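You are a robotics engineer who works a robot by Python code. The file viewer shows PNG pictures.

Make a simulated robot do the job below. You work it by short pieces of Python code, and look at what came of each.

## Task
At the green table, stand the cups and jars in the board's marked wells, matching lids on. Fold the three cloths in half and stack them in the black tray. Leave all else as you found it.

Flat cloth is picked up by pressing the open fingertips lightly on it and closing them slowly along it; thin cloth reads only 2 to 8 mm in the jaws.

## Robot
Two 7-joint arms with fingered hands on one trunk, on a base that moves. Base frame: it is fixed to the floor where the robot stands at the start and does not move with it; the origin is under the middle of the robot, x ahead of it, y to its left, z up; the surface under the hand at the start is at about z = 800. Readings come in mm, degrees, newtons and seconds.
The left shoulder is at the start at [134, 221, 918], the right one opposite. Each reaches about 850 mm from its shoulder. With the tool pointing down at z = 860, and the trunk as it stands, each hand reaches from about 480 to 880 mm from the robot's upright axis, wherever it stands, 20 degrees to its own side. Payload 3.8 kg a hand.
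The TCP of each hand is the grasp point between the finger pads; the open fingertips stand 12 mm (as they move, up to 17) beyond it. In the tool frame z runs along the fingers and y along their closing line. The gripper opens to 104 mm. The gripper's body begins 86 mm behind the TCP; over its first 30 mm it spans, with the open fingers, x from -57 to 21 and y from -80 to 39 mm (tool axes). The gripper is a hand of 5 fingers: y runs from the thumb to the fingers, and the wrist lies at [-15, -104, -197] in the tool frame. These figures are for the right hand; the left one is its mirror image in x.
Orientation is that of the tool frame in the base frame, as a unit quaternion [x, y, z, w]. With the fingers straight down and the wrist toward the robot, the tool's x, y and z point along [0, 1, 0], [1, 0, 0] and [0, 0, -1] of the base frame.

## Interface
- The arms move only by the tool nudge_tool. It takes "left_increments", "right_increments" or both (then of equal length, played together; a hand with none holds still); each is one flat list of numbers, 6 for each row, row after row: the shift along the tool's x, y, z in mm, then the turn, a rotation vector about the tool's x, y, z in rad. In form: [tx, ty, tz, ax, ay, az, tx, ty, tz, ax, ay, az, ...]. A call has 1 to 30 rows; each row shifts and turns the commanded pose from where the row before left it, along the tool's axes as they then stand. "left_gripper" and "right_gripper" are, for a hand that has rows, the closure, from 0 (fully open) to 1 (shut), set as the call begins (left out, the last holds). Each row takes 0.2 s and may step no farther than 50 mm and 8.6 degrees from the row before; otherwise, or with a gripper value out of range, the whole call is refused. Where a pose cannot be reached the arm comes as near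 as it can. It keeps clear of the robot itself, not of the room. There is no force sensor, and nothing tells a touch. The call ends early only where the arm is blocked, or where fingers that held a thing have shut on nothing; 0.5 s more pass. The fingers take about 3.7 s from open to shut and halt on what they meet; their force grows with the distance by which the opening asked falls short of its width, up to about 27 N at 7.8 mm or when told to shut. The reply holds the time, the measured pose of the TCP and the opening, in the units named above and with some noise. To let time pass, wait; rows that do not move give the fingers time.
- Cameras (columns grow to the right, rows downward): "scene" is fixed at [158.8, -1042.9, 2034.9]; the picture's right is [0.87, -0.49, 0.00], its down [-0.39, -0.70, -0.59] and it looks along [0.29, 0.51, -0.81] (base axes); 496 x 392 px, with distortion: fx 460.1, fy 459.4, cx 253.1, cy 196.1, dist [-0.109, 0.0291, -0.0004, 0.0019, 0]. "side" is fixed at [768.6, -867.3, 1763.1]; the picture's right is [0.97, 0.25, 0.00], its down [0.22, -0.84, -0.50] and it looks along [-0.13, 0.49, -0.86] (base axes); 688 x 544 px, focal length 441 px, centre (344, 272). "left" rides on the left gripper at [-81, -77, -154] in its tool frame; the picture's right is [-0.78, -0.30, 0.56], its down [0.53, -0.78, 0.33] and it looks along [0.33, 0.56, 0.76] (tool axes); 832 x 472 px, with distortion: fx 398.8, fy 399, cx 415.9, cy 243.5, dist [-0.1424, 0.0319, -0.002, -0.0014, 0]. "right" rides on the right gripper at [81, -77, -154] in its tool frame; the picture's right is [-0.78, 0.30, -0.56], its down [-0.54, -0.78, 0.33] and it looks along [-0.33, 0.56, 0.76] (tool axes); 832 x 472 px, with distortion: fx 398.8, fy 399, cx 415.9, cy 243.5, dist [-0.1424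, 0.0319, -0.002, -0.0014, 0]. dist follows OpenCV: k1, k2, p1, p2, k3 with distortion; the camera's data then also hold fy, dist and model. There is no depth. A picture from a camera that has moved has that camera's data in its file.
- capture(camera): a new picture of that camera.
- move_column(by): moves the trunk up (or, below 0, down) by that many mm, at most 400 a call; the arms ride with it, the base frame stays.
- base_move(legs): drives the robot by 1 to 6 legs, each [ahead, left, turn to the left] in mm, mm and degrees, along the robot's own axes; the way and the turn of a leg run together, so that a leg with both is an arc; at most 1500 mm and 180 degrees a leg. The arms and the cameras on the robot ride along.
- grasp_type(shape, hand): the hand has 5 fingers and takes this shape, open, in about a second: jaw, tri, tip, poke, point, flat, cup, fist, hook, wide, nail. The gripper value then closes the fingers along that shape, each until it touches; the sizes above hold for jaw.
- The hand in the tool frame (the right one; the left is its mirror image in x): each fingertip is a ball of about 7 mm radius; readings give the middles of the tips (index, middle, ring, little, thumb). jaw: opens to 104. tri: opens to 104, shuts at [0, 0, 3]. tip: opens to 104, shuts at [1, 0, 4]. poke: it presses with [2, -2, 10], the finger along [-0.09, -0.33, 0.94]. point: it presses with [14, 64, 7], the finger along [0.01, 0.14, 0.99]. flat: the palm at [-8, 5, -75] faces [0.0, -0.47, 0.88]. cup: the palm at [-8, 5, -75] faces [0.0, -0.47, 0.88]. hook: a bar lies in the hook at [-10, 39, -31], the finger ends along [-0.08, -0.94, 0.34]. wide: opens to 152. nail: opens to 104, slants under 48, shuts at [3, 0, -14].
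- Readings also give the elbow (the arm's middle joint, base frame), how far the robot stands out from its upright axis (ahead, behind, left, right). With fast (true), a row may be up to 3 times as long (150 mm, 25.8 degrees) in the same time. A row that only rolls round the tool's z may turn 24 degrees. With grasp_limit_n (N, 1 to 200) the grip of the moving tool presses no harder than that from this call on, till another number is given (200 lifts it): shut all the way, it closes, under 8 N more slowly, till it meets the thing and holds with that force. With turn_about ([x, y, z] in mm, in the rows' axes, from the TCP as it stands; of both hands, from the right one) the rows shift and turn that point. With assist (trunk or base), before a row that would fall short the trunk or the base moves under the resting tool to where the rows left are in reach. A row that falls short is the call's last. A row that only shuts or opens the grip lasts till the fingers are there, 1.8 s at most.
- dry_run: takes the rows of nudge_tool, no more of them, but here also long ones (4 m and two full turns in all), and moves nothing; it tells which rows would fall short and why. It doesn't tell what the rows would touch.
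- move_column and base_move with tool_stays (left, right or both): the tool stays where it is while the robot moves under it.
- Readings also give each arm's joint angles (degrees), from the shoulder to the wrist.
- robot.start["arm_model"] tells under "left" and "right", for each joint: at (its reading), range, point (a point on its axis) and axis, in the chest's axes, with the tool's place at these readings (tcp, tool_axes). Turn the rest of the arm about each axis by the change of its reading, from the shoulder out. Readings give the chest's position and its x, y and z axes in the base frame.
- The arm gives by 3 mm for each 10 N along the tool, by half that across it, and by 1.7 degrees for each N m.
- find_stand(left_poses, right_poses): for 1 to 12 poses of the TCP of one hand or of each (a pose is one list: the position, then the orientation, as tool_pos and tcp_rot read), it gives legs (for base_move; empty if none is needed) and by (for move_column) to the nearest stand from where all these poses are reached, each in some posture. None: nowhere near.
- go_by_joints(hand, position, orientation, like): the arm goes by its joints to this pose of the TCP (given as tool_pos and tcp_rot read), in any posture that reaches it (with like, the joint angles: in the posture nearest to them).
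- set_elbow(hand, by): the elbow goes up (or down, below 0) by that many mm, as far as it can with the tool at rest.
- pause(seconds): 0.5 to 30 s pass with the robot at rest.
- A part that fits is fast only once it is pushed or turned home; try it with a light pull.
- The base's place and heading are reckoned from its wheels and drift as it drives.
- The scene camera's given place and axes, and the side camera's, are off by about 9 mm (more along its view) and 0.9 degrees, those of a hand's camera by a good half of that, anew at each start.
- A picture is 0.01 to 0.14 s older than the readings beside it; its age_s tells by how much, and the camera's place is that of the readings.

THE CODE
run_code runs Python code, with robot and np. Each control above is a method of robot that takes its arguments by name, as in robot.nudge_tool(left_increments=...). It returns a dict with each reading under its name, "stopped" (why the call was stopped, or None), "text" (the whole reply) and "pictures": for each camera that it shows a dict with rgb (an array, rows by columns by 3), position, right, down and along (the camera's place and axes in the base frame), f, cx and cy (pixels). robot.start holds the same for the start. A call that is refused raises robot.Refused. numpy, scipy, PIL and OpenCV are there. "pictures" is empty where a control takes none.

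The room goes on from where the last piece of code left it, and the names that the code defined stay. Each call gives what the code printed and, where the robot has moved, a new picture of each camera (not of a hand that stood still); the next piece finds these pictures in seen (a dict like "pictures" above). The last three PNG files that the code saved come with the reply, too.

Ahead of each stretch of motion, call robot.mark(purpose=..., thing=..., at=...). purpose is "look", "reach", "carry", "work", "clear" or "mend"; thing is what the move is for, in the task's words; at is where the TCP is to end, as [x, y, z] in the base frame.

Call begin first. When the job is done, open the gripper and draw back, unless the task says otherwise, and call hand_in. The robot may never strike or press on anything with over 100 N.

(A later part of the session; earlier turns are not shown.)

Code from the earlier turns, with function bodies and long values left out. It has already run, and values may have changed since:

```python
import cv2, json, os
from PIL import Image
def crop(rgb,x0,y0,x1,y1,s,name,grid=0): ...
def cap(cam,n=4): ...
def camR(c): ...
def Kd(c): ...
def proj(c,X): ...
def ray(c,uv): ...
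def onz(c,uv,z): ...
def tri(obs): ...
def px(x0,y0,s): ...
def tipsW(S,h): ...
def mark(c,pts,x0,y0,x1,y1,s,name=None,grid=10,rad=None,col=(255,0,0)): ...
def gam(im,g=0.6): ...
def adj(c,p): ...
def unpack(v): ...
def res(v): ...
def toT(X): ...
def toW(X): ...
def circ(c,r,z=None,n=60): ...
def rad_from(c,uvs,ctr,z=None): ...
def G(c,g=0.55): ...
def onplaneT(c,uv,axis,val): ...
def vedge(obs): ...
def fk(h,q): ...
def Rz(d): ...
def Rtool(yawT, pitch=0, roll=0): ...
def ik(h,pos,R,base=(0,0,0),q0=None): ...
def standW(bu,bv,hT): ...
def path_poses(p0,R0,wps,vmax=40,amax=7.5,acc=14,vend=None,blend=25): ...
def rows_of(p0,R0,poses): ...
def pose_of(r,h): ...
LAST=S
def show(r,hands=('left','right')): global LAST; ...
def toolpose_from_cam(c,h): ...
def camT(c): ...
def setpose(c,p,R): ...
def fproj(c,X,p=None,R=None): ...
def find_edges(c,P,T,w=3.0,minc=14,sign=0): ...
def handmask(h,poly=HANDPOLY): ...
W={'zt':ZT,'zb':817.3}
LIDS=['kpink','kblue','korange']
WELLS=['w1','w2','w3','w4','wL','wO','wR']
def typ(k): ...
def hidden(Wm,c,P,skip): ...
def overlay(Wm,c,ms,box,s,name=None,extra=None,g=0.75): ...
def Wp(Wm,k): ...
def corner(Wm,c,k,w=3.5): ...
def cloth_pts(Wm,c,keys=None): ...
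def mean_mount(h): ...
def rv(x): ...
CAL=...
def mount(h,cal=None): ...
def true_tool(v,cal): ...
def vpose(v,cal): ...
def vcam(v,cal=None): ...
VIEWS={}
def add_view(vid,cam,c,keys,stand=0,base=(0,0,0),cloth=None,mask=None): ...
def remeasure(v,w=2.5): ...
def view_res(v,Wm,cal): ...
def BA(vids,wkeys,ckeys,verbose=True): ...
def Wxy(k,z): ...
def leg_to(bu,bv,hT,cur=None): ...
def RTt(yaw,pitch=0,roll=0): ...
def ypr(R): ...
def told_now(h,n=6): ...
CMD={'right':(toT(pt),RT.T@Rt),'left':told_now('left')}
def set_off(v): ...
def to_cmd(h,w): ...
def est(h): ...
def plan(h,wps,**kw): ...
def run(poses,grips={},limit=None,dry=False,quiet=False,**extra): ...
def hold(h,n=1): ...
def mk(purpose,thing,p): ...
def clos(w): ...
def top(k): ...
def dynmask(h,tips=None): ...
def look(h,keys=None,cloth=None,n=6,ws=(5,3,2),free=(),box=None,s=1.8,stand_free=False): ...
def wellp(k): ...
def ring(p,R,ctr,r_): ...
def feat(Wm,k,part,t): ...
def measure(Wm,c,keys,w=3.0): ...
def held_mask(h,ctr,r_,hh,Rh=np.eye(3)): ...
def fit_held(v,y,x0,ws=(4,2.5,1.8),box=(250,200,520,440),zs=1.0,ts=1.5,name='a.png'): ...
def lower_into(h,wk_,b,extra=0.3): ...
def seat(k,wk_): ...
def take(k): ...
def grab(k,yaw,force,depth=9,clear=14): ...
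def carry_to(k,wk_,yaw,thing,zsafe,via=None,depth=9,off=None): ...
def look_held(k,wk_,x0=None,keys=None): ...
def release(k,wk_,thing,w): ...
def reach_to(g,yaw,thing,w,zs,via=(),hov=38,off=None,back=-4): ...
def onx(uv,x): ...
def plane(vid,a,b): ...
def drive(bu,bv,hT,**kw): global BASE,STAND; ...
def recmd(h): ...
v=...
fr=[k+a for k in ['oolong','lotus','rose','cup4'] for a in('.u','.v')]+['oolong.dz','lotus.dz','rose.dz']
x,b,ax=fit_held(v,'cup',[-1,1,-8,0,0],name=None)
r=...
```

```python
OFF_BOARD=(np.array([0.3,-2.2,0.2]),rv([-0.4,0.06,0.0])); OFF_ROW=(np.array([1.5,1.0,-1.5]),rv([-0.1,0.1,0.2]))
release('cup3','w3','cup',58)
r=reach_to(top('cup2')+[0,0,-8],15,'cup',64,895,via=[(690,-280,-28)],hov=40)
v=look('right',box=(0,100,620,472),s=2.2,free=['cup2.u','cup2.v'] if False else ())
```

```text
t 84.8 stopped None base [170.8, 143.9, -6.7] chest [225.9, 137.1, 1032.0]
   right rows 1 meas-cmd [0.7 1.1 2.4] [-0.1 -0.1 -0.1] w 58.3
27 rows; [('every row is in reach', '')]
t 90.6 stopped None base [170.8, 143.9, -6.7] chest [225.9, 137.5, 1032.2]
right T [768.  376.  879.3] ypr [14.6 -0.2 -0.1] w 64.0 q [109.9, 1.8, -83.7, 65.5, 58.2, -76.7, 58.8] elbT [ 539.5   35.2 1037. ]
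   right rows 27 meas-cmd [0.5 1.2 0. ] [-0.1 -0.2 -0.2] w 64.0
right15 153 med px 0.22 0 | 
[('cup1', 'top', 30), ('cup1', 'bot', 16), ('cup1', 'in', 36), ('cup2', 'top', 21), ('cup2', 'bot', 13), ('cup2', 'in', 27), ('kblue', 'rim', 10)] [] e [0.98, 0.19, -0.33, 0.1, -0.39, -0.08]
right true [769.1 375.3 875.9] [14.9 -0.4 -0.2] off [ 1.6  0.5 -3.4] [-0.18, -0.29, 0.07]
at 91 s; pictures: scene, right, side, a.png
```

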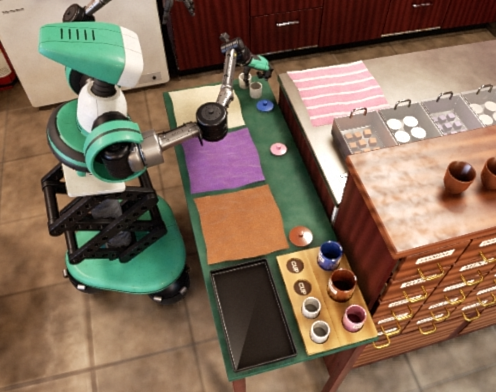

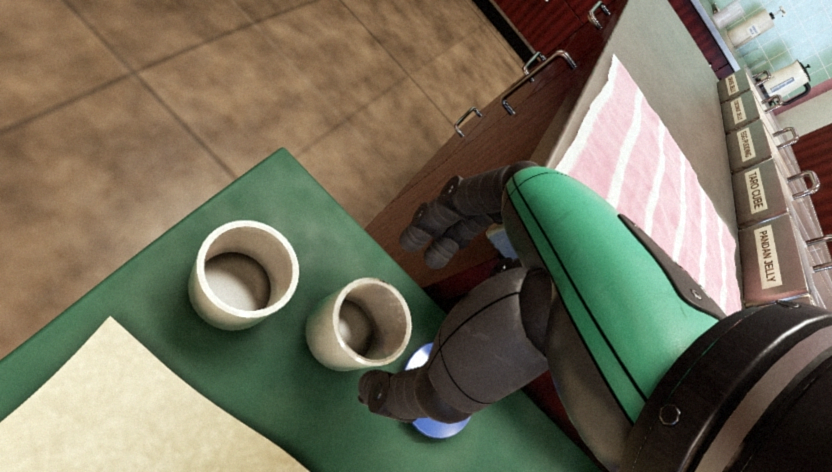

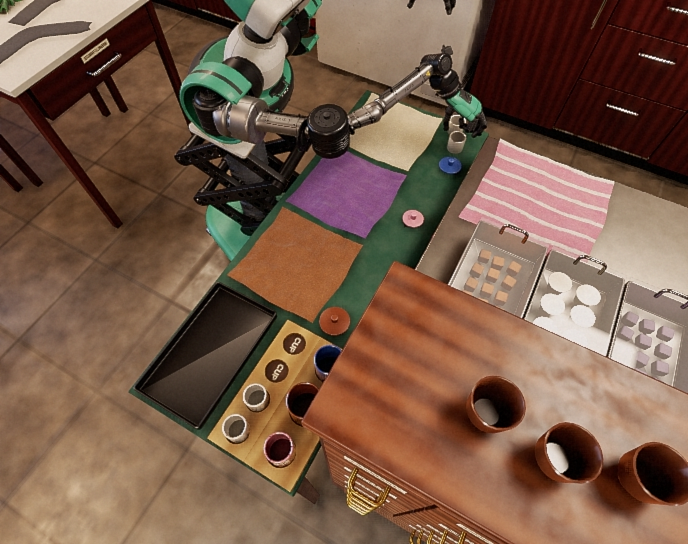

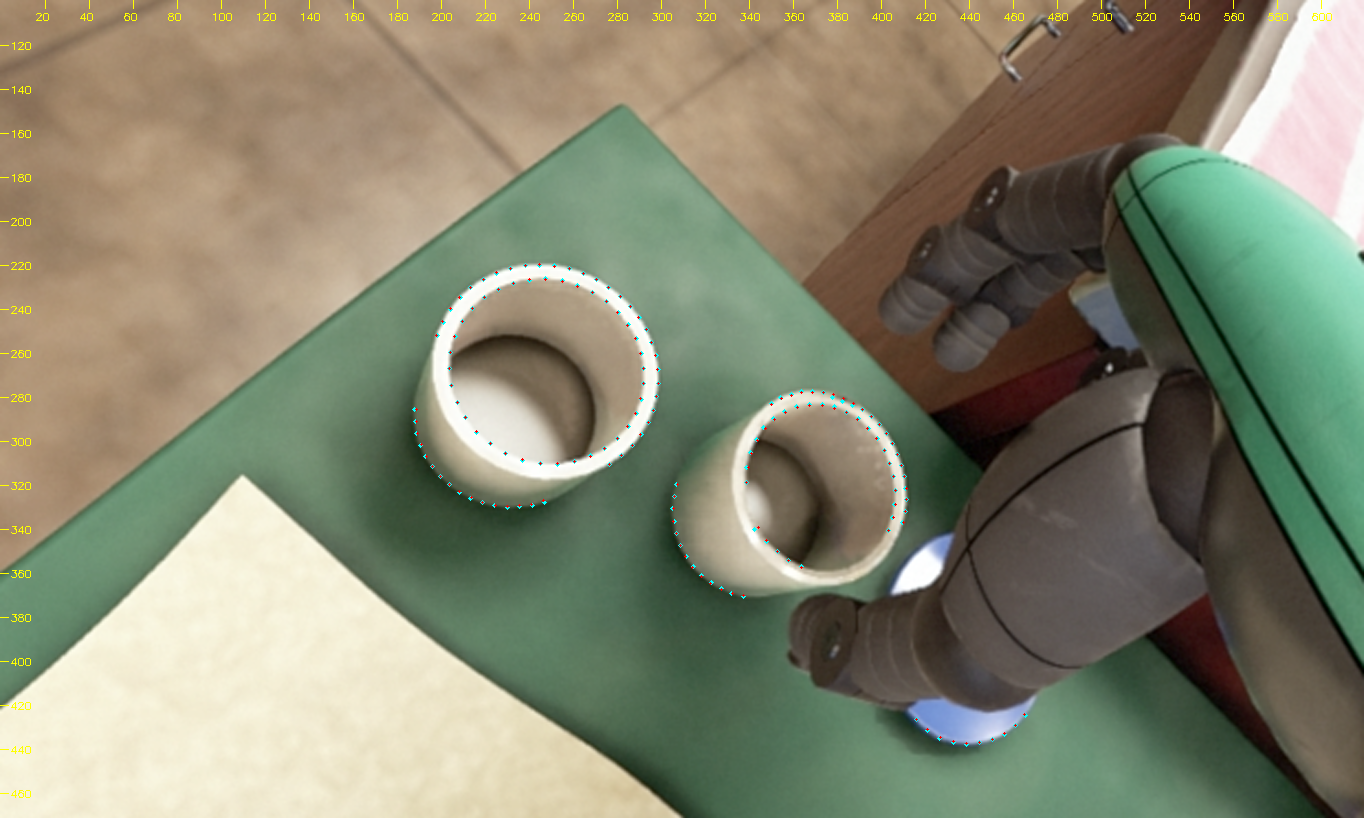

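```python
r=grab('cup2',15,10,depth=8,clear=15)
if 36<r['right_width']<52:
    r=carry_to('cup2','w2',-45,'cup',852,depth=8,via=[(690,-250,-33)])
    if r: v,x,b=look_held('cup2','w2',x0=[0,1,-8,0,0],keys=WELLS+['bd','korange','lotus','oolong'])
```

```text
t 92.3 stopped None base [170.8, 143.9, -6.7] chest [225.9, 137.5, 1032.2]
   right rows 6 meas-cmd [ 0.8  1.5 -0.3] [-0.   0.   0.2] w 64.0
t 94.0 stopped None base [170.8, 143.9, -6.7] chest [225.9, 137.5, 1032.2]
right T [768.2 376.8 840.9] ypr [15.1  0.2  0.2] w 40.8 q [106.2, 2.2, -85.0, 66.0, 55.7, -73.9, 59.8] elbT [ 539.9   33.1 1017. ]
   right rows 1 meas-cmd [ 0.8  1.6 -0.3] [-0.   0.   0.2] w 40.8
[[9.2, 25.8, 3.8], [-9.1, 25.3, 3.6], [-25.3, -6.5, -60.0], [-35.8, -7.2, -65.7], [0.0, -30.4, 2.5]]
27 rows; [('every row is in reach', '')]
t 100.0 stopped None base [170.8, 143.9, -6.7] chest [226.1, 137.2, 1031.5]
right T [ 690.6 -459.1  863.9] ypr [-45.1  -0.1   0.1] w 39.0 q [103.5, 96.5, -79.7, 79.7, 66.6, -66.6, 39.7] elbT [ 288.1 -315.9 1024.9]
   right rows 27 meas-cmd [0.6 1.  1.7] [-0.4 -0.1 -0.1] w 39.0
[[9.2, 25.8, 3.8], [-9.1, 25.3, 3.6], [-23.9, -4.0, -65.4], [-37.2, -5.9, -70.3], [0.0, -30.4, 2.5]]
right16 276 med px 0.20 1 | 
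[('korange', 'rim', 15), ('lotus', 'top', 27), ('lotus', 'in', 36), ('oolong', 'top', 24), ('oolong', 'in', 35), ('w1', 'top', 38), ('w1', 'floor', 28), ('w2', 'top', 17), ('wO', 'top', 7), ('bd', 'F', 8), ('bd', 'N', 11), ('bd', 'L', 28)]
right true [ 690.3 -462.1  862. ] [-44.9  -0.1  -0.4] off [ 0.3 -2.  -0.2] [-0.72, 0.27, 0.1]
held [0.13, 0.36, -8.41, -0.44, 0.14] [('top', 2), ('in', 20), ('bot', 28), ('side', 10)] res 0.17 bottom [ 690.9 -462.6  826.6] lean deg [-0.2  0.5]
well - bottom [-0.5  0.3 -7. ]
at 100 s; pictures: scene, right, side, b.png, a.png
```

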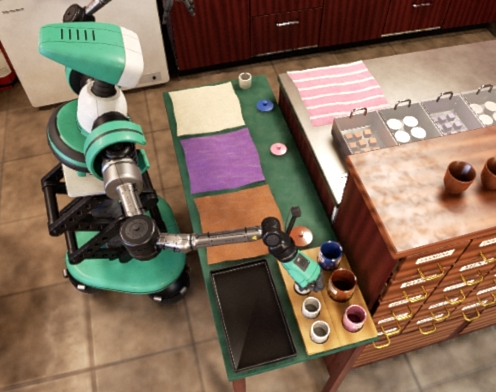

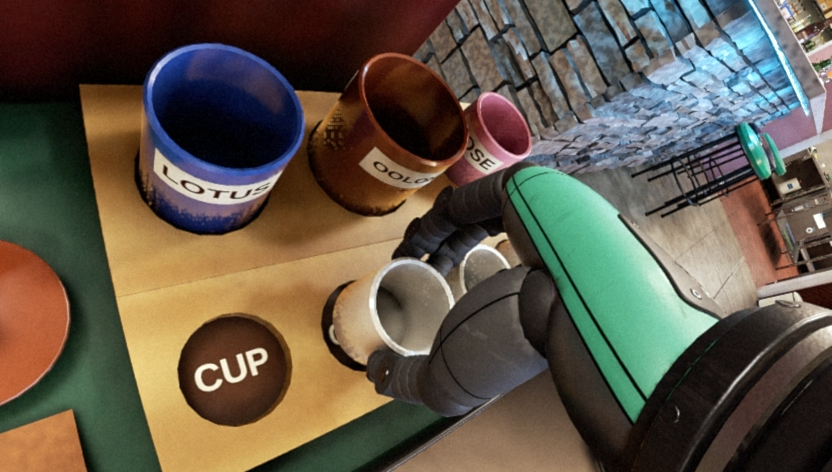

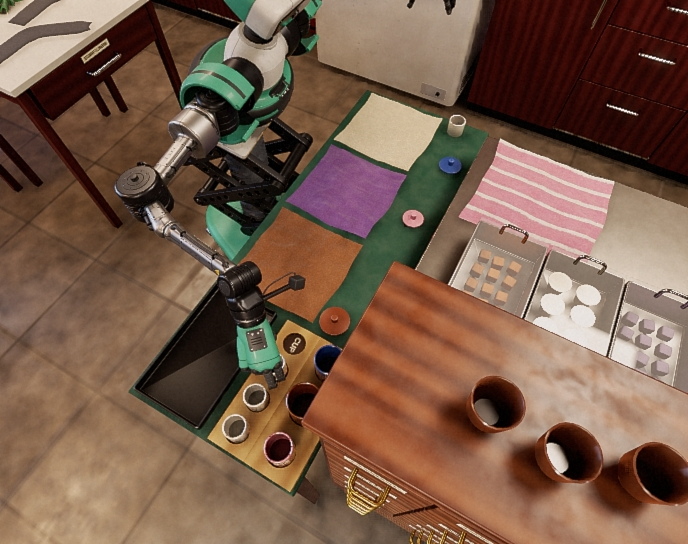

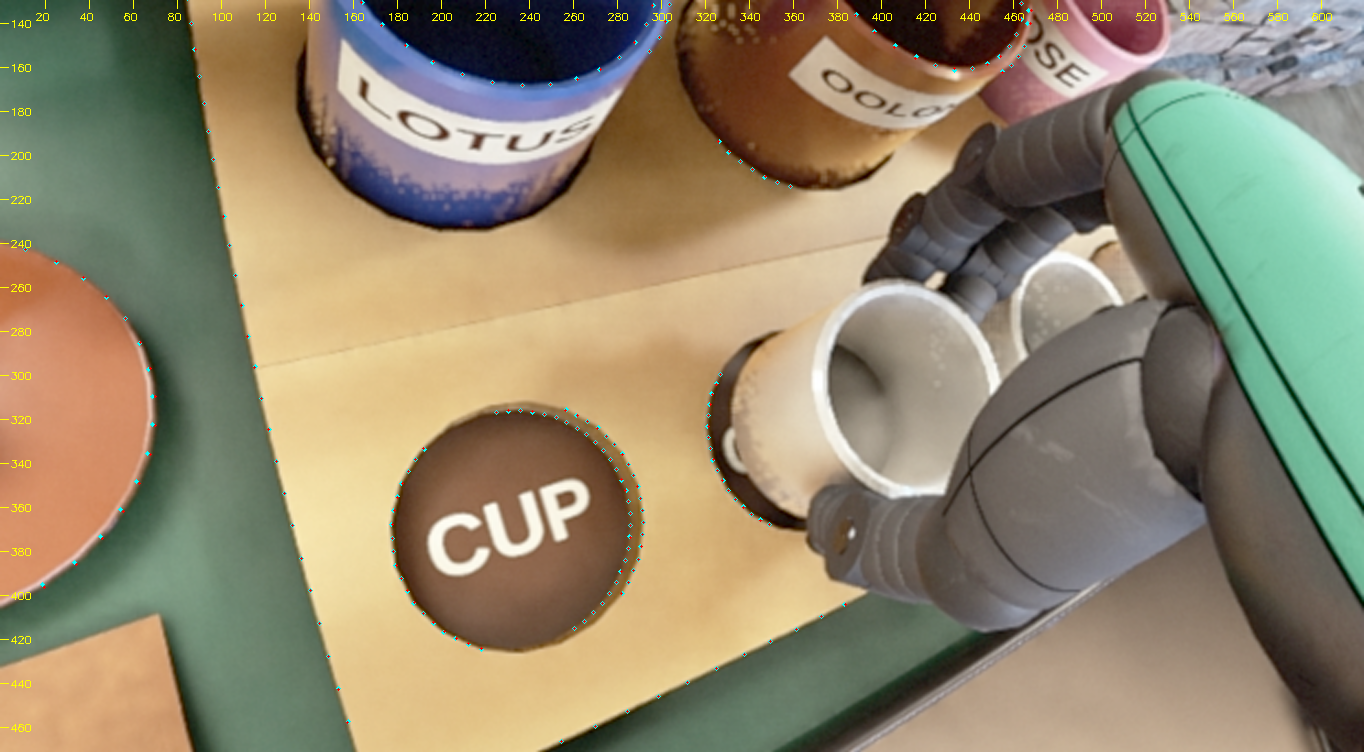

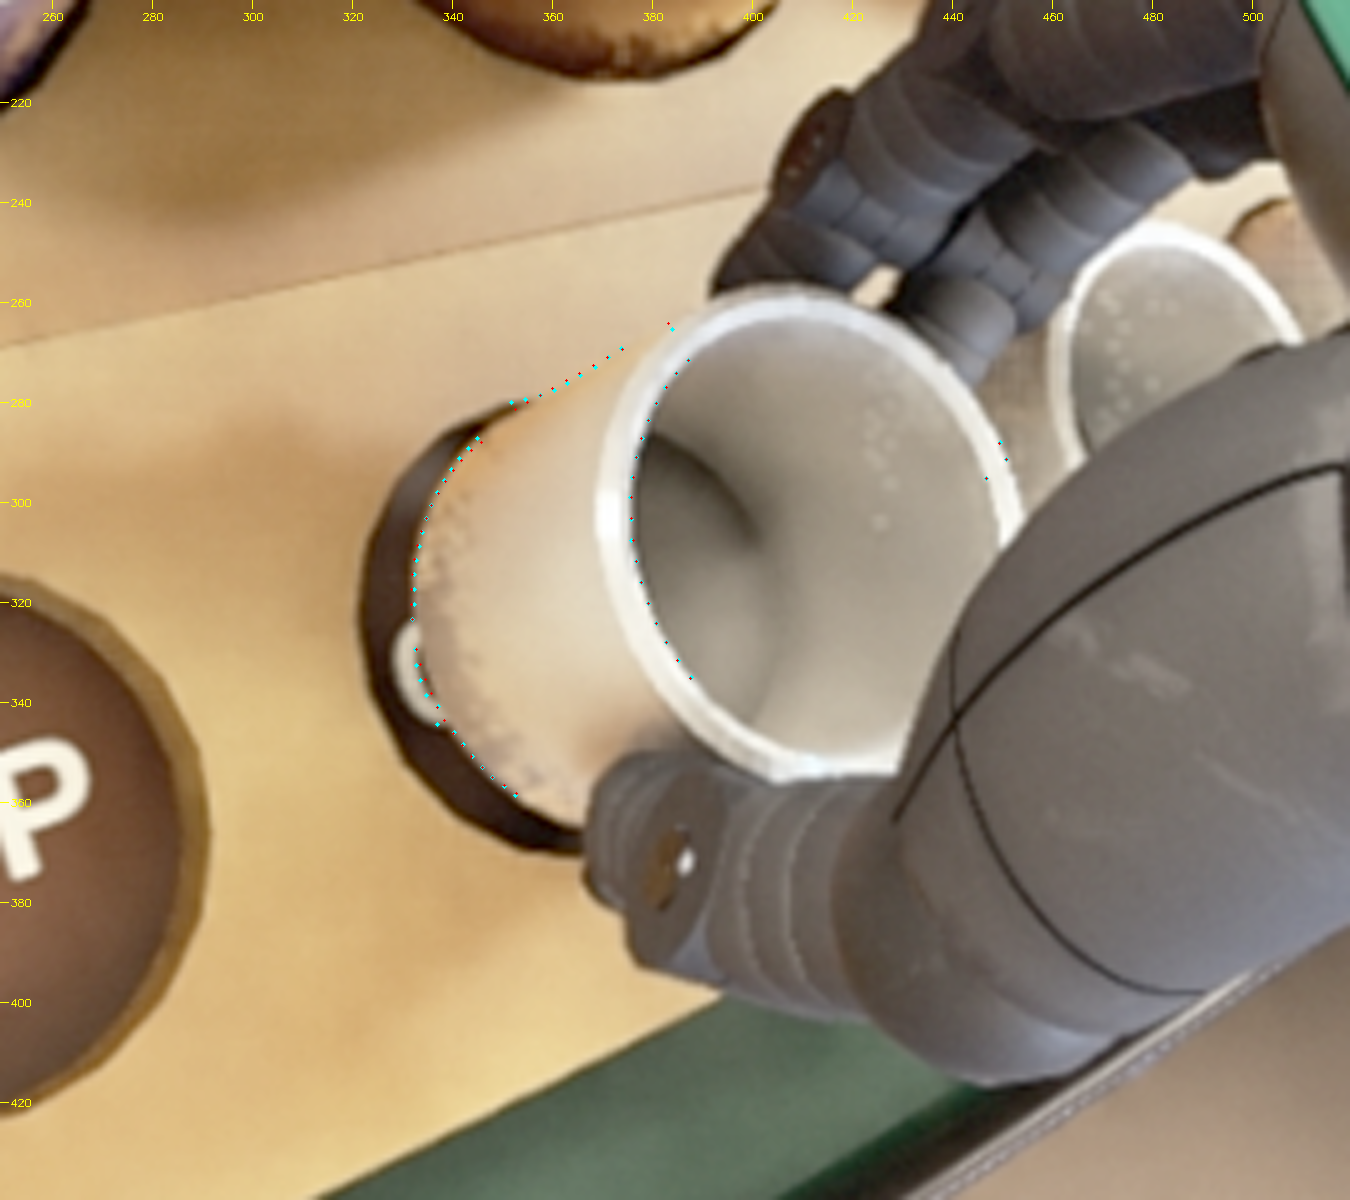

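```python
z0=toT(LAST['right_tool_pos'])[2]
r=run({'right':lower_into('right','w2',b,extra=0.0)}); dz=z0-toT(r['right_tool_pos'])[2]; print('went down',dz)
if dz>14.5 and not r['stopped']:
    OFF_BOARD=(np.array([0.3,-1.8,-0.5]),rv([-0.5,0.2,0.1])); OFF_ROW=(np.array([1.8,0.5,-3.2]),rv([-0.15,-0.2,0.1]))
    release('cup2','w2','cup',57)
    r=reach_to(top('cup1')+[0,0,-8],22,'cup',64,895,via=[(685,-250,-33)],hov=40)
    v=look('right',box=(0,100,620,472),s=2.2)
```

```text
t 101.1 stopped None base [170.8, 143.9, -6.7] chest [226.1, 137.3, 1031.5]
right T [ 689.9 -458.2  847.8] ypr [-45.1   0.2   0.5] w 39.0 q [102.1, 97.0, -81.2, 80.1, 67.3, -64.0, 40.8] elbT [ 286.2 -315.3 1024.9]
   right rows 4 meas-cmd [0.4 1.6 2.2] [ 0.1 -0.2 -0.1] w 39.0
went down 16.100000000000023
t 102.7 stopped None base [170.8, 143.9, -6.7] chest [226.1, 137.3, 1031.5]
   right rows 1 meas-cmd [0.6 1.6 2. ] [ 0.1 -0.2 -0.1] w 57.6
27 rows; [('every row is in reach', '')]
t 108.4 stopped None base [170.8, 143.9, -6.7] chest [226.2, 137.6, 1031.6]
right T [741.5 441.9 881. ] ypr [22.   0.4 -0.1] w 64.3 q [112.7, -9.0, -86.4, 54.8, 64.0, -72.1, 53.3] elbT [ 521.6   88.4 1047.9]
   right rows 27 meas-cmd [1.1 1.3 0. ] [-0.4  0.2  0.1] w 64.3
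right17 86 med px 0.14 0 | 
[('cup1', 'top', 20), ('cup1', 'bot', 16), ('cup1', 'in', 28), ('kblue', 'rim', 22)] [] e [1.86, 0.16, -0.11, 0.22, 0.03, 0.01]
right true [743.4 441.4 878.4] [22.3  0.6  0.1] off [ 3.1  0.7 -2.6] [-0.29, 0.39, 0.39]
at 108 s; pictures: scene, right, side, a.png
```

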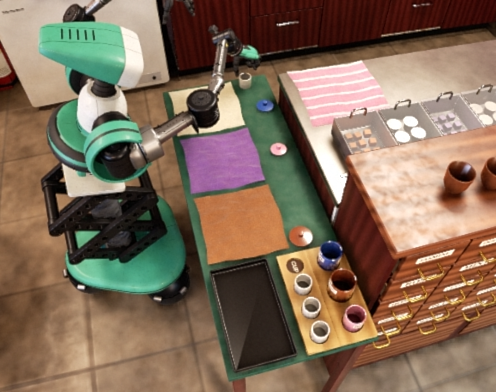

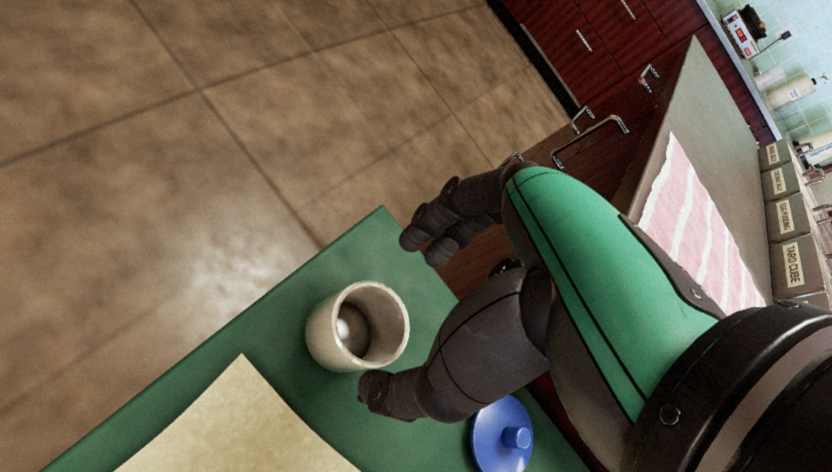

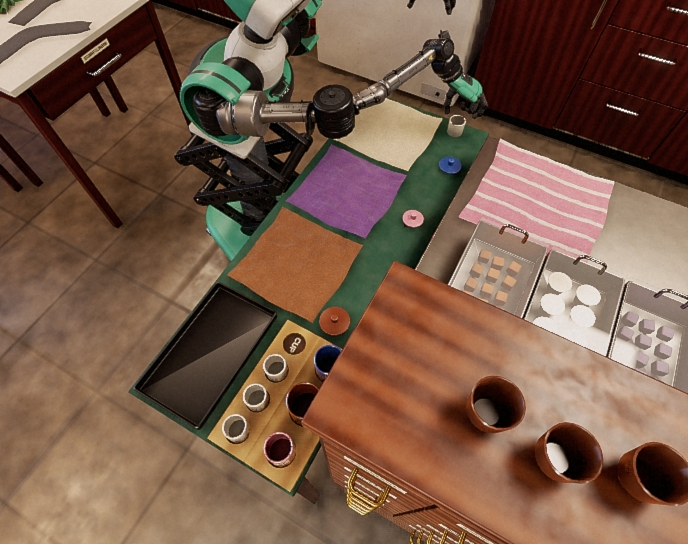

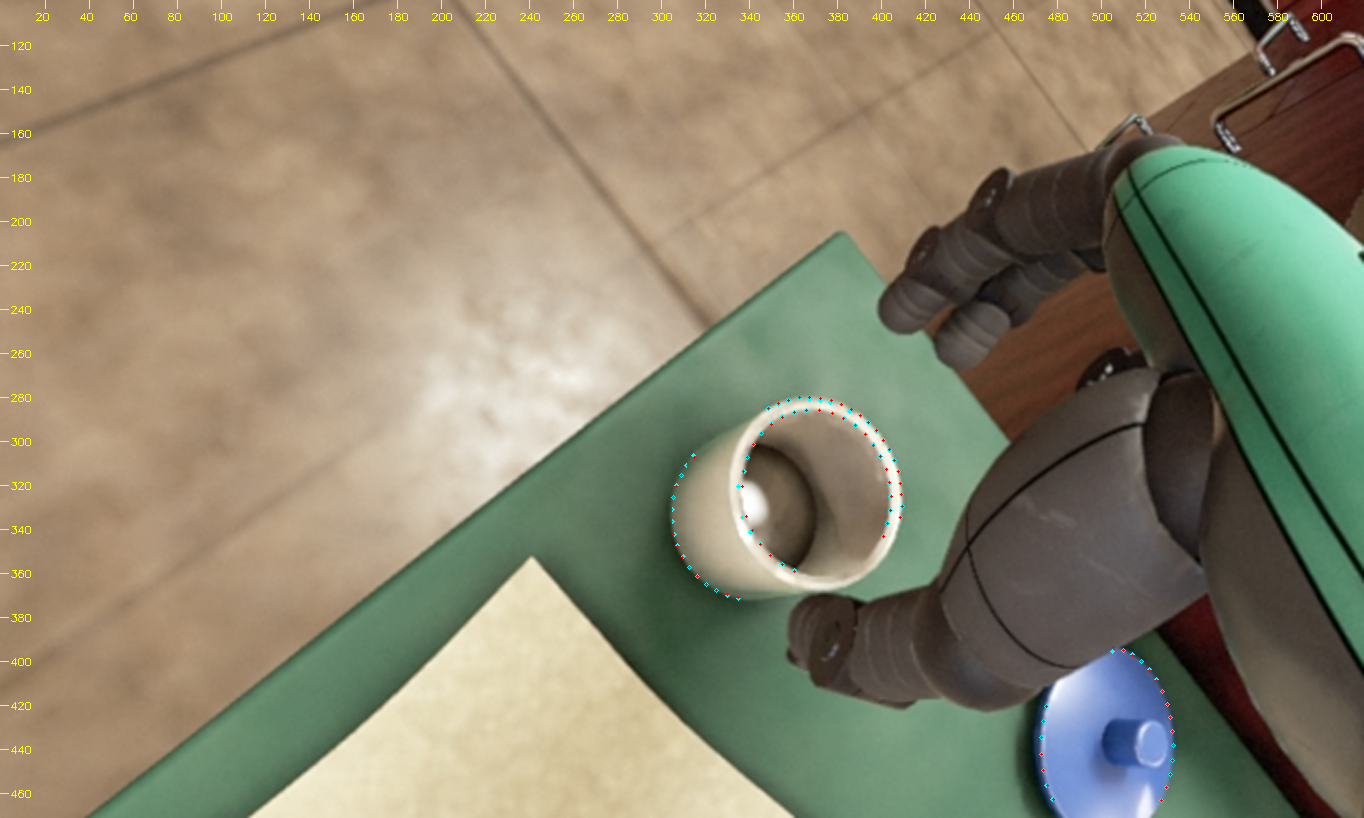

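```python
r=grab('cup1',22,10,depth=8,clear=15)
if 36<r['right_width']<52:
    r=carry_to('cup1','w1',-42,'cup',852,depth=8,via=[(690,-220,-32)])
    if r: v,x,b=look_held('cup1','w1',x0=[0,1,-8,0,0],keys=WELLS+['bd','korange','lotus','oolong'])
```

```text
t 109.9 stopped None base [170.8, 143.9, -6.7] chest [226.3, 137.6, 1031.6]
   right rows 6 meas-cmd [1.5 1.  0.5] [-0.2 -0.  -0.2] w 64.3
t 111.7 stopped None base [170.8, 143.9, -6.7] chest [226.2, 137.5, 1031.6]
right T [740.5 441.5 840.9] ypr [21.4 -0.4  0.1] w 39.2 q [108.8, -7.8, -88.7, 57.8, 59.9, -69.5, 57.3] elbT [ 524.8   82.9 1028.2]
   right rows 1 meas-cmd [1.3 1.  0.5] [-0.1  0.  -0.2] w 39.2
[[8.2, 26.1, 3.5], [-8.0, 25.1, 3.8], [-25.0, -7.2, -60.6], [-36.8, -7.9, -66.2], [-0.6, -29.9, 2.7]]
27 rows; [('every row is in reach', '')]
t 117.5 stopped None base [170.8, 143.9, -6.7] chest [226.2, 137.2, 1031.5]
right T [ 689.8 -387.7  865.1] ypr [-42.    0.    0.4] w 38.7 q [111.7, 99.2, -86.9, 94.4, 63.4, -71.1, 47.8] elbT [ 275.1 -317.1 1020. ]
   right rows 27 meas-cmd [-0.   0.8  2.2] [-0.2 -0.   0.1] w 38.7
[[8.2, 26.1, 3.5], [-8.0, 25.1, 3.8], [-24.2, -3.7, -66.0], [-36.9, -6.3, -71.0], [-0.6, -29.9, 2.7]]
right18 204 med px 0.32 0 | 
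[('korange', 'rim', 35), ('lotus', 'top', 27), ('lotus', 'in', 36), ('oolong', 'top', 13), ('oolong', 'in', 27), ('w1', 'top', 16), ('wL', 'top', 4), ('wO', 'top', 4), ('bd', 'F', 7), ('bd', 'N', 5), ('bd', 'L', 30)]
right true [ 689.6 -389.5  861.9] [-41.4   0.3   0.2] off [-0.2 -0.9 -0.9] [-0.17, 0.27, 0.66]
held [0.46, 0.48, -8.07, -0.17, -0.85] [('top', 2), ('in', 21), ('bot', 26), ('side', 9)] res 0.19 bottom [ 689.8 -389.8  826.2] lean deg [0.5 0.4]
well - bottom [ 0.2 -0.5 -6.6]
at 118 s; pictures: scene, right, side, b.png, a.png
```

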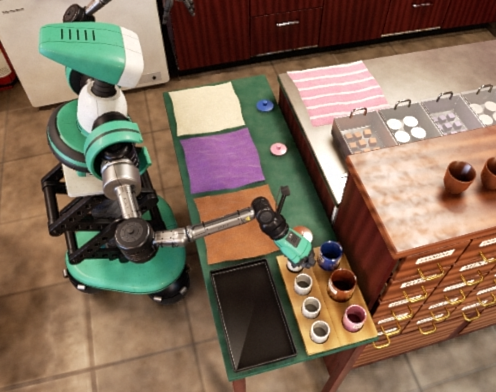

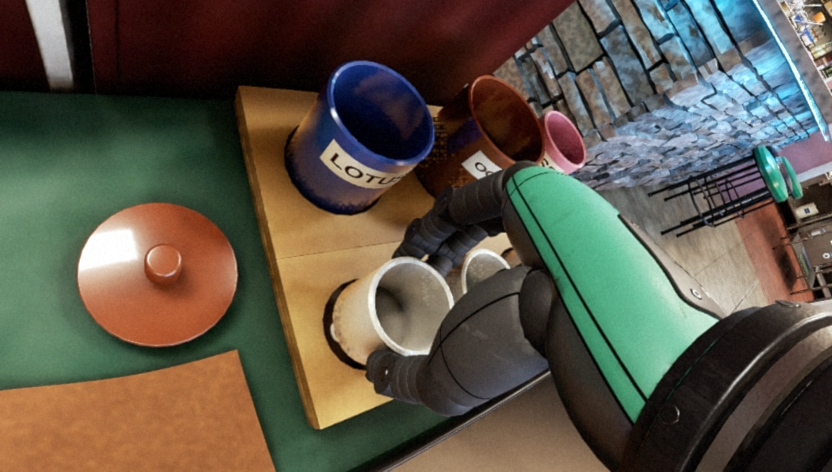

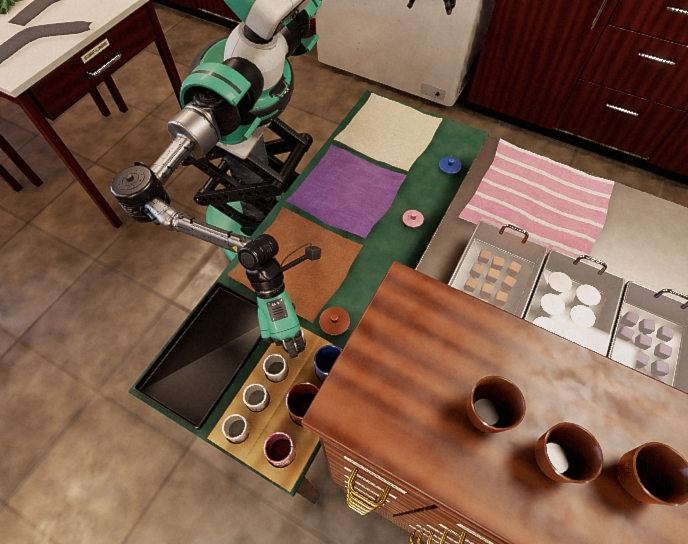

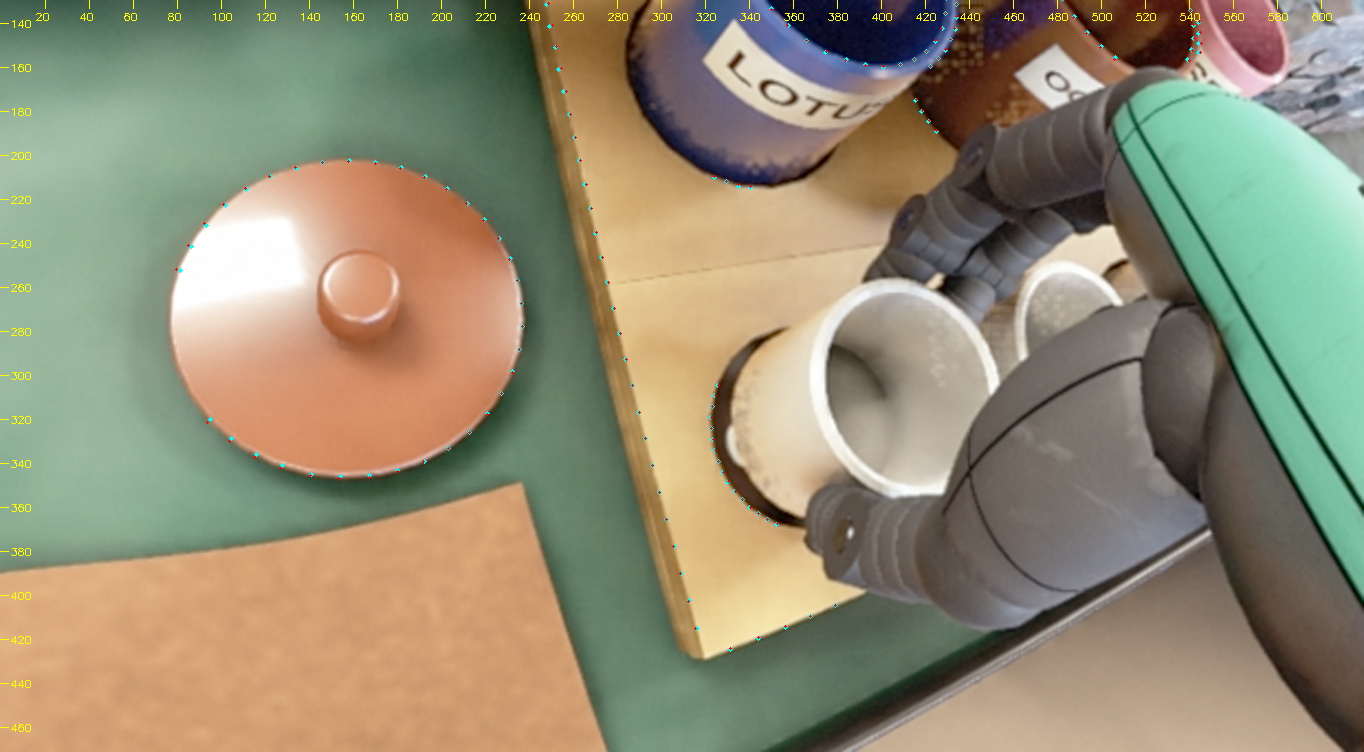

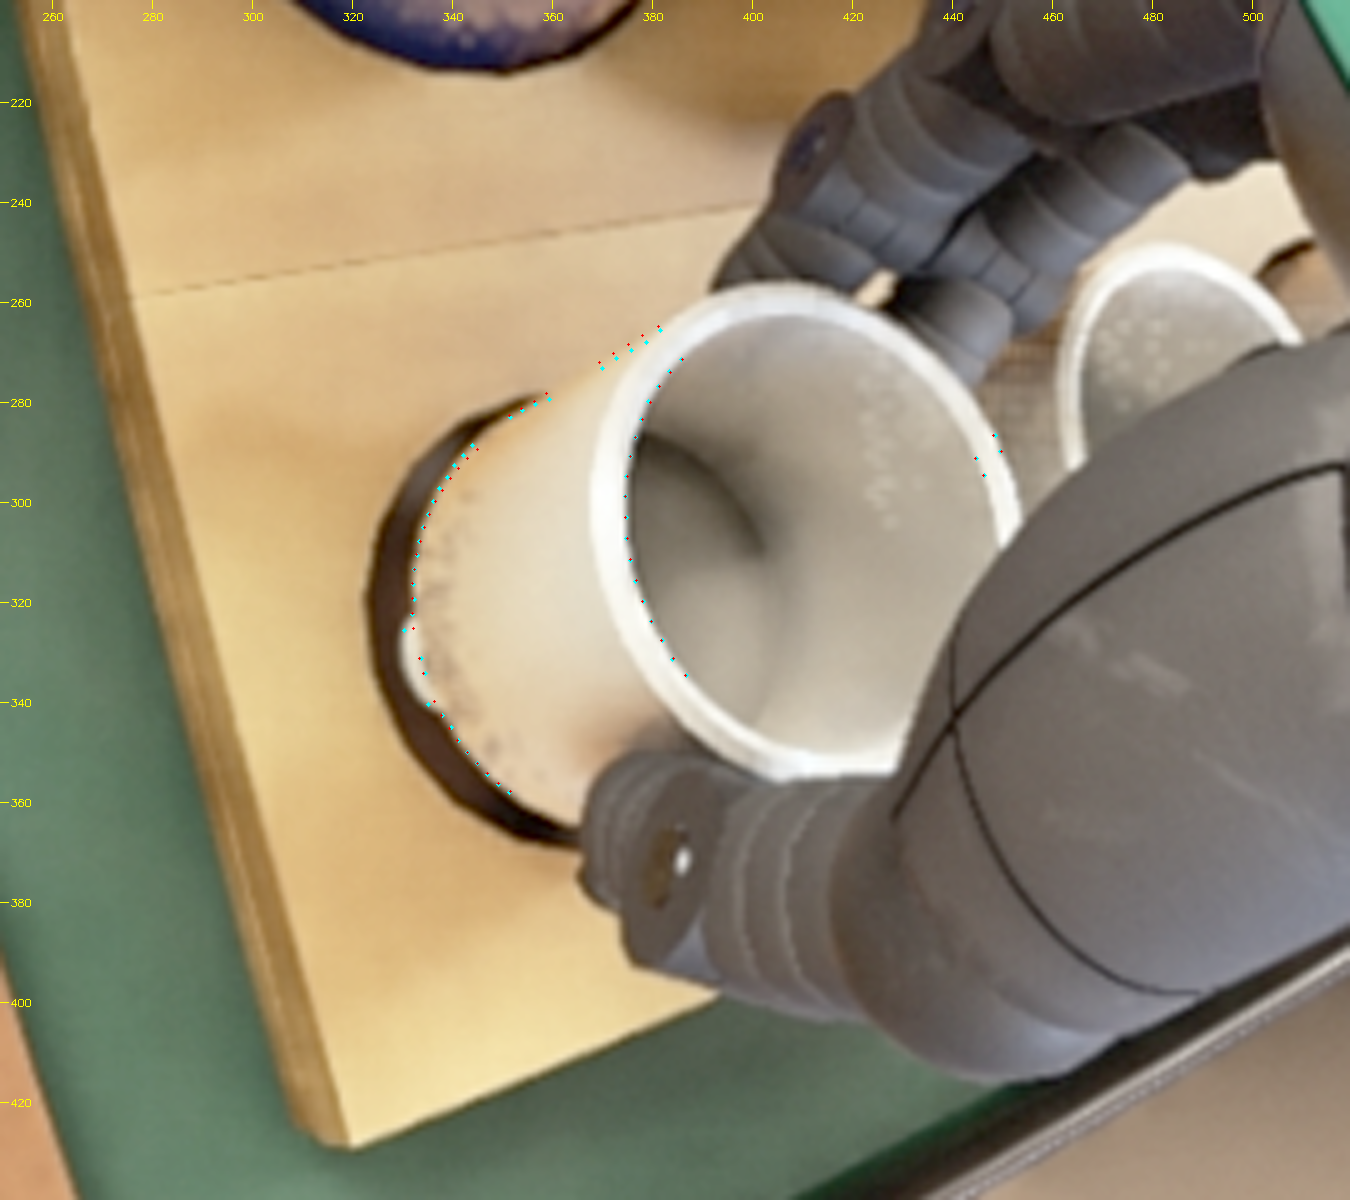

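```python
z0=toT(LAST['right_tool_pos'])[2]
r=run({'right':lower_into('right','w1',b,extra=0.0)}); dz=z0-toT(r['right_tool_pos'])[2]; print('went down',dz)
ims=[]
for vid,k in [('right11','kblue'),('right13','kblue'),('right17','kblue'),('left0','kblue'),('right7','kpink'),('right0','kpink'),('right18','korange'),('right1','korange')]:
    c=vcam(VIEWS[vid]); ctr=np.array([W[k+'.u'],W[k+'.v'],815.]); q=fproj(c,ctr[None])[0]; hw=int(30*c['f']/np.linalg.norm(ctr-c['position']))+2
    t=np.linspace(0,2*np.pi,24); pts=np.r_[circ(ctr,8,830,30),circ(ctr,8,816,30)]
    x0,y0=max(0,int(q[0])-hw),max(0,min(472-2*hw,int(q[1])-hw)); im=mark(G(c,0.8),pts,x0,y0,x0+2*hw,y0+2*hw,400/(2*hw),grid=0); ims.append(cv2.resize(im,(400,400)))
Image.fromarray(np.vstack([np.hstack(ims[:4]),np.hstack(ims[4:])])).save('a.png')
```

```text
t 118.6 stopped None base [170.8, 143.9, -6.7] chest [226.3, 137.2, 1031.4]
right T [ 690.5 -387.7  849.5] ypr [-42.   -0.1   0.4] w 38.7 q [110.3, 99.5, -88.2, 94.6, 63.0, -68.7, 49.1] elbT [ 272.9 -316.8 1019.9]
   right rows 4 meas-cmd [0.4 1.4 2.8] [-0.3 -0.2  0.1] w 38.7
went down 15.600000000000023
at 119 s; pictures: scene, right, side, a.png
```

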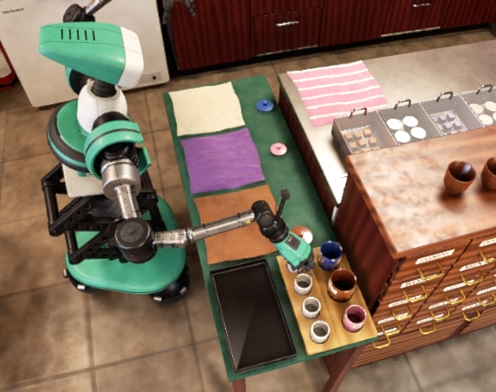

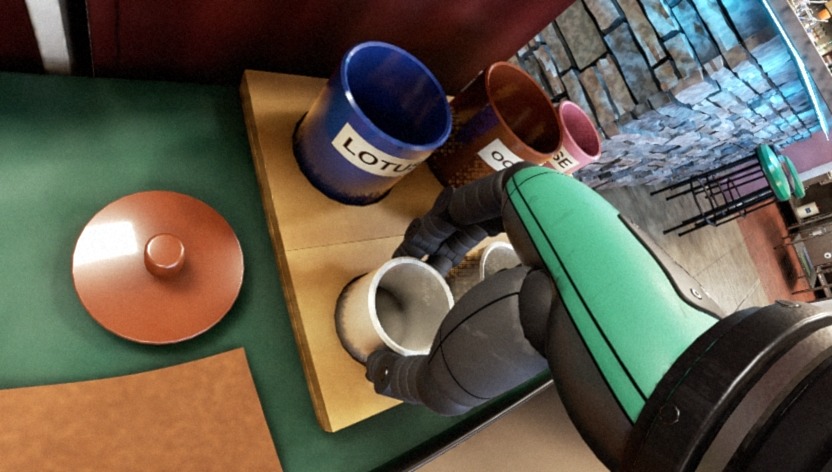

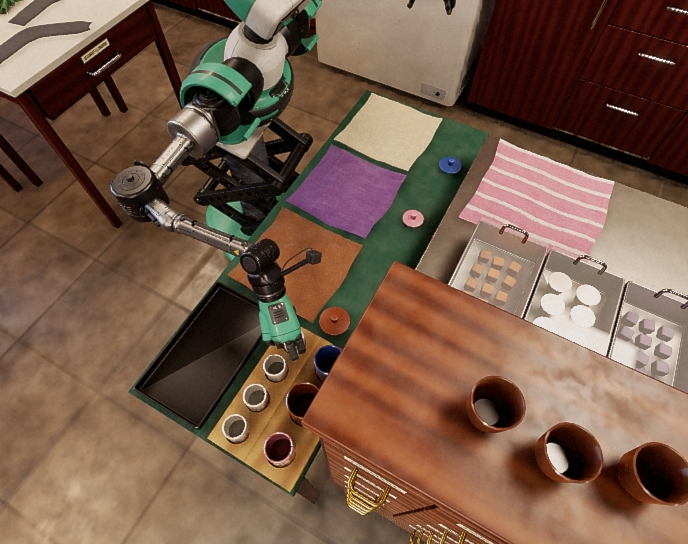

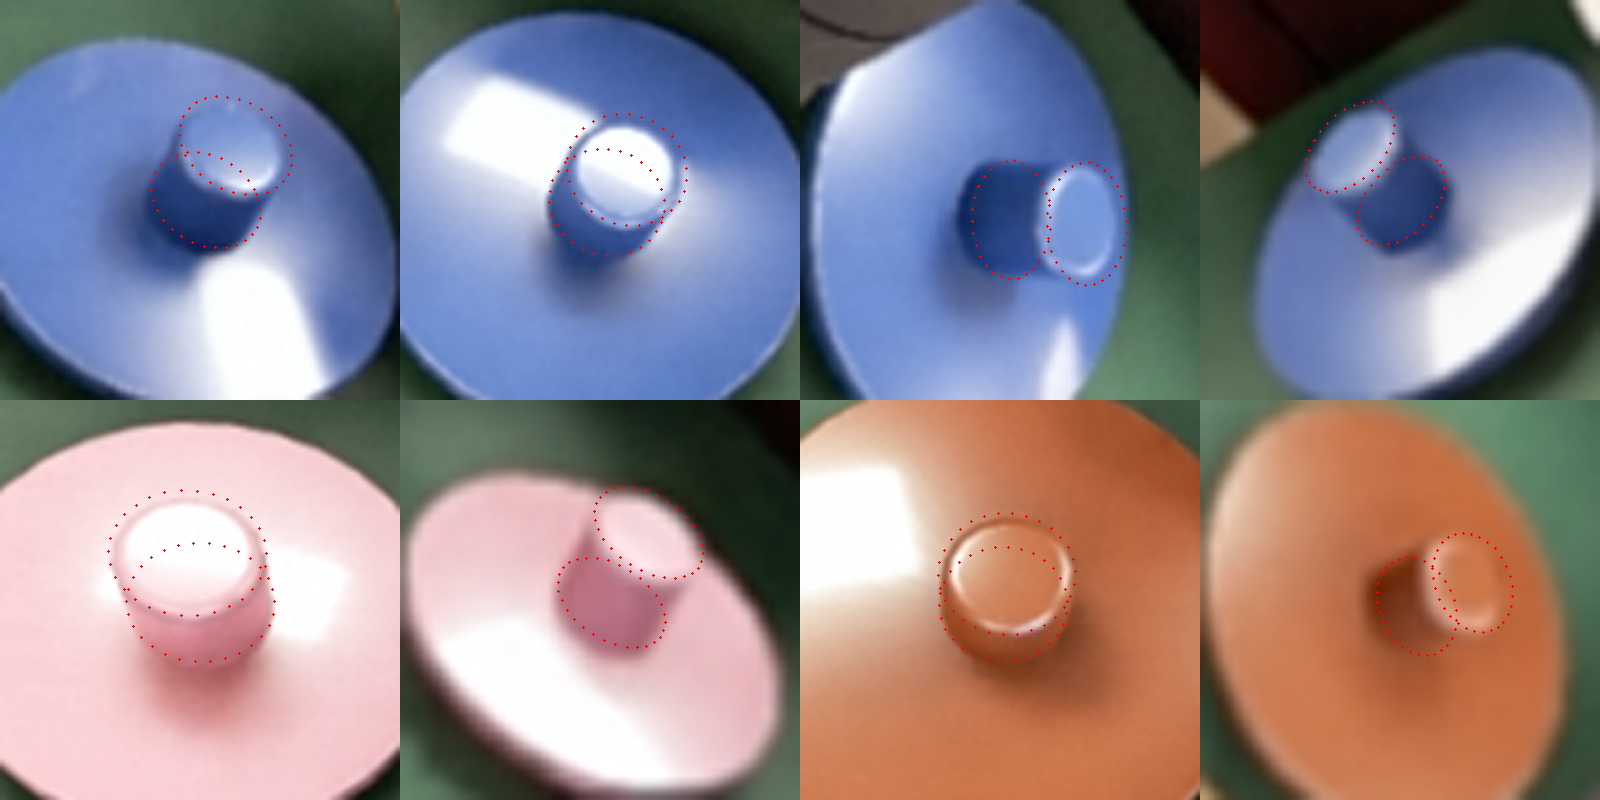

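```python
release('cup1','w1','cup',57)
for k in LIDS: W[k+'.zk']=828.5
W['knob.r']=8.
OFF_ROW=(np.array([1.5,0.8,-2.5]),rv([-0.2,0.2,0.25]))
def knobg(k): return np.array([W[k+'.u'],W[k+'.v'],W[k+'.z']+W.get(k+'.dz',0)+16.3])
r=reach_to(knobg('kblue')+[-4,0,0],-25,'blue lid of the LOTUS jar',None,890,via=[(690,-230,-38)],hov=36)
v=look('right',box=(0,100,620,472),s=2.2)
```

```text
t 120.2 stopped None base [170.8, 143.9, -6.7] chest [226.1, 137.3, 1031.5]
   right rows 1 meas-cmd [0.5 1.1 2.4] [-0.3 -0.2  0.1] w 57.9
22 rows; [('every row is in reach', '')]
t 125.2 stopped None base [170.8, 143.9, -6.7] chest [225.7, 137.6, 1032.7]
right T [781.4 298.4 864.5] ypr [-25.3  -0.1  -0. ] w 57.8 q [111.7, 2.3, -89.1, 64.1, 56.4, -95.3, 92.3] elbT [ 538.9   32.9 1044. ]
   right rows 22 meas-cmd [1.  1.1 0.1] [-0.3  0.1 -0.1] w 57.8
right19 31 med px 0.19 0 | 
[('kblue', 'rim', 31)] [] e [2.29, 0.82, -1.29, 0.02, 0.04, 0.0]
right true [783.7 298.7 860.3] [-25.    0.1  -0.2] off [ 3.3  1.4 -4.1] [-0.29, 0.41, 0.21]
at 125 s; pictures: scene, right, side, a.png
```

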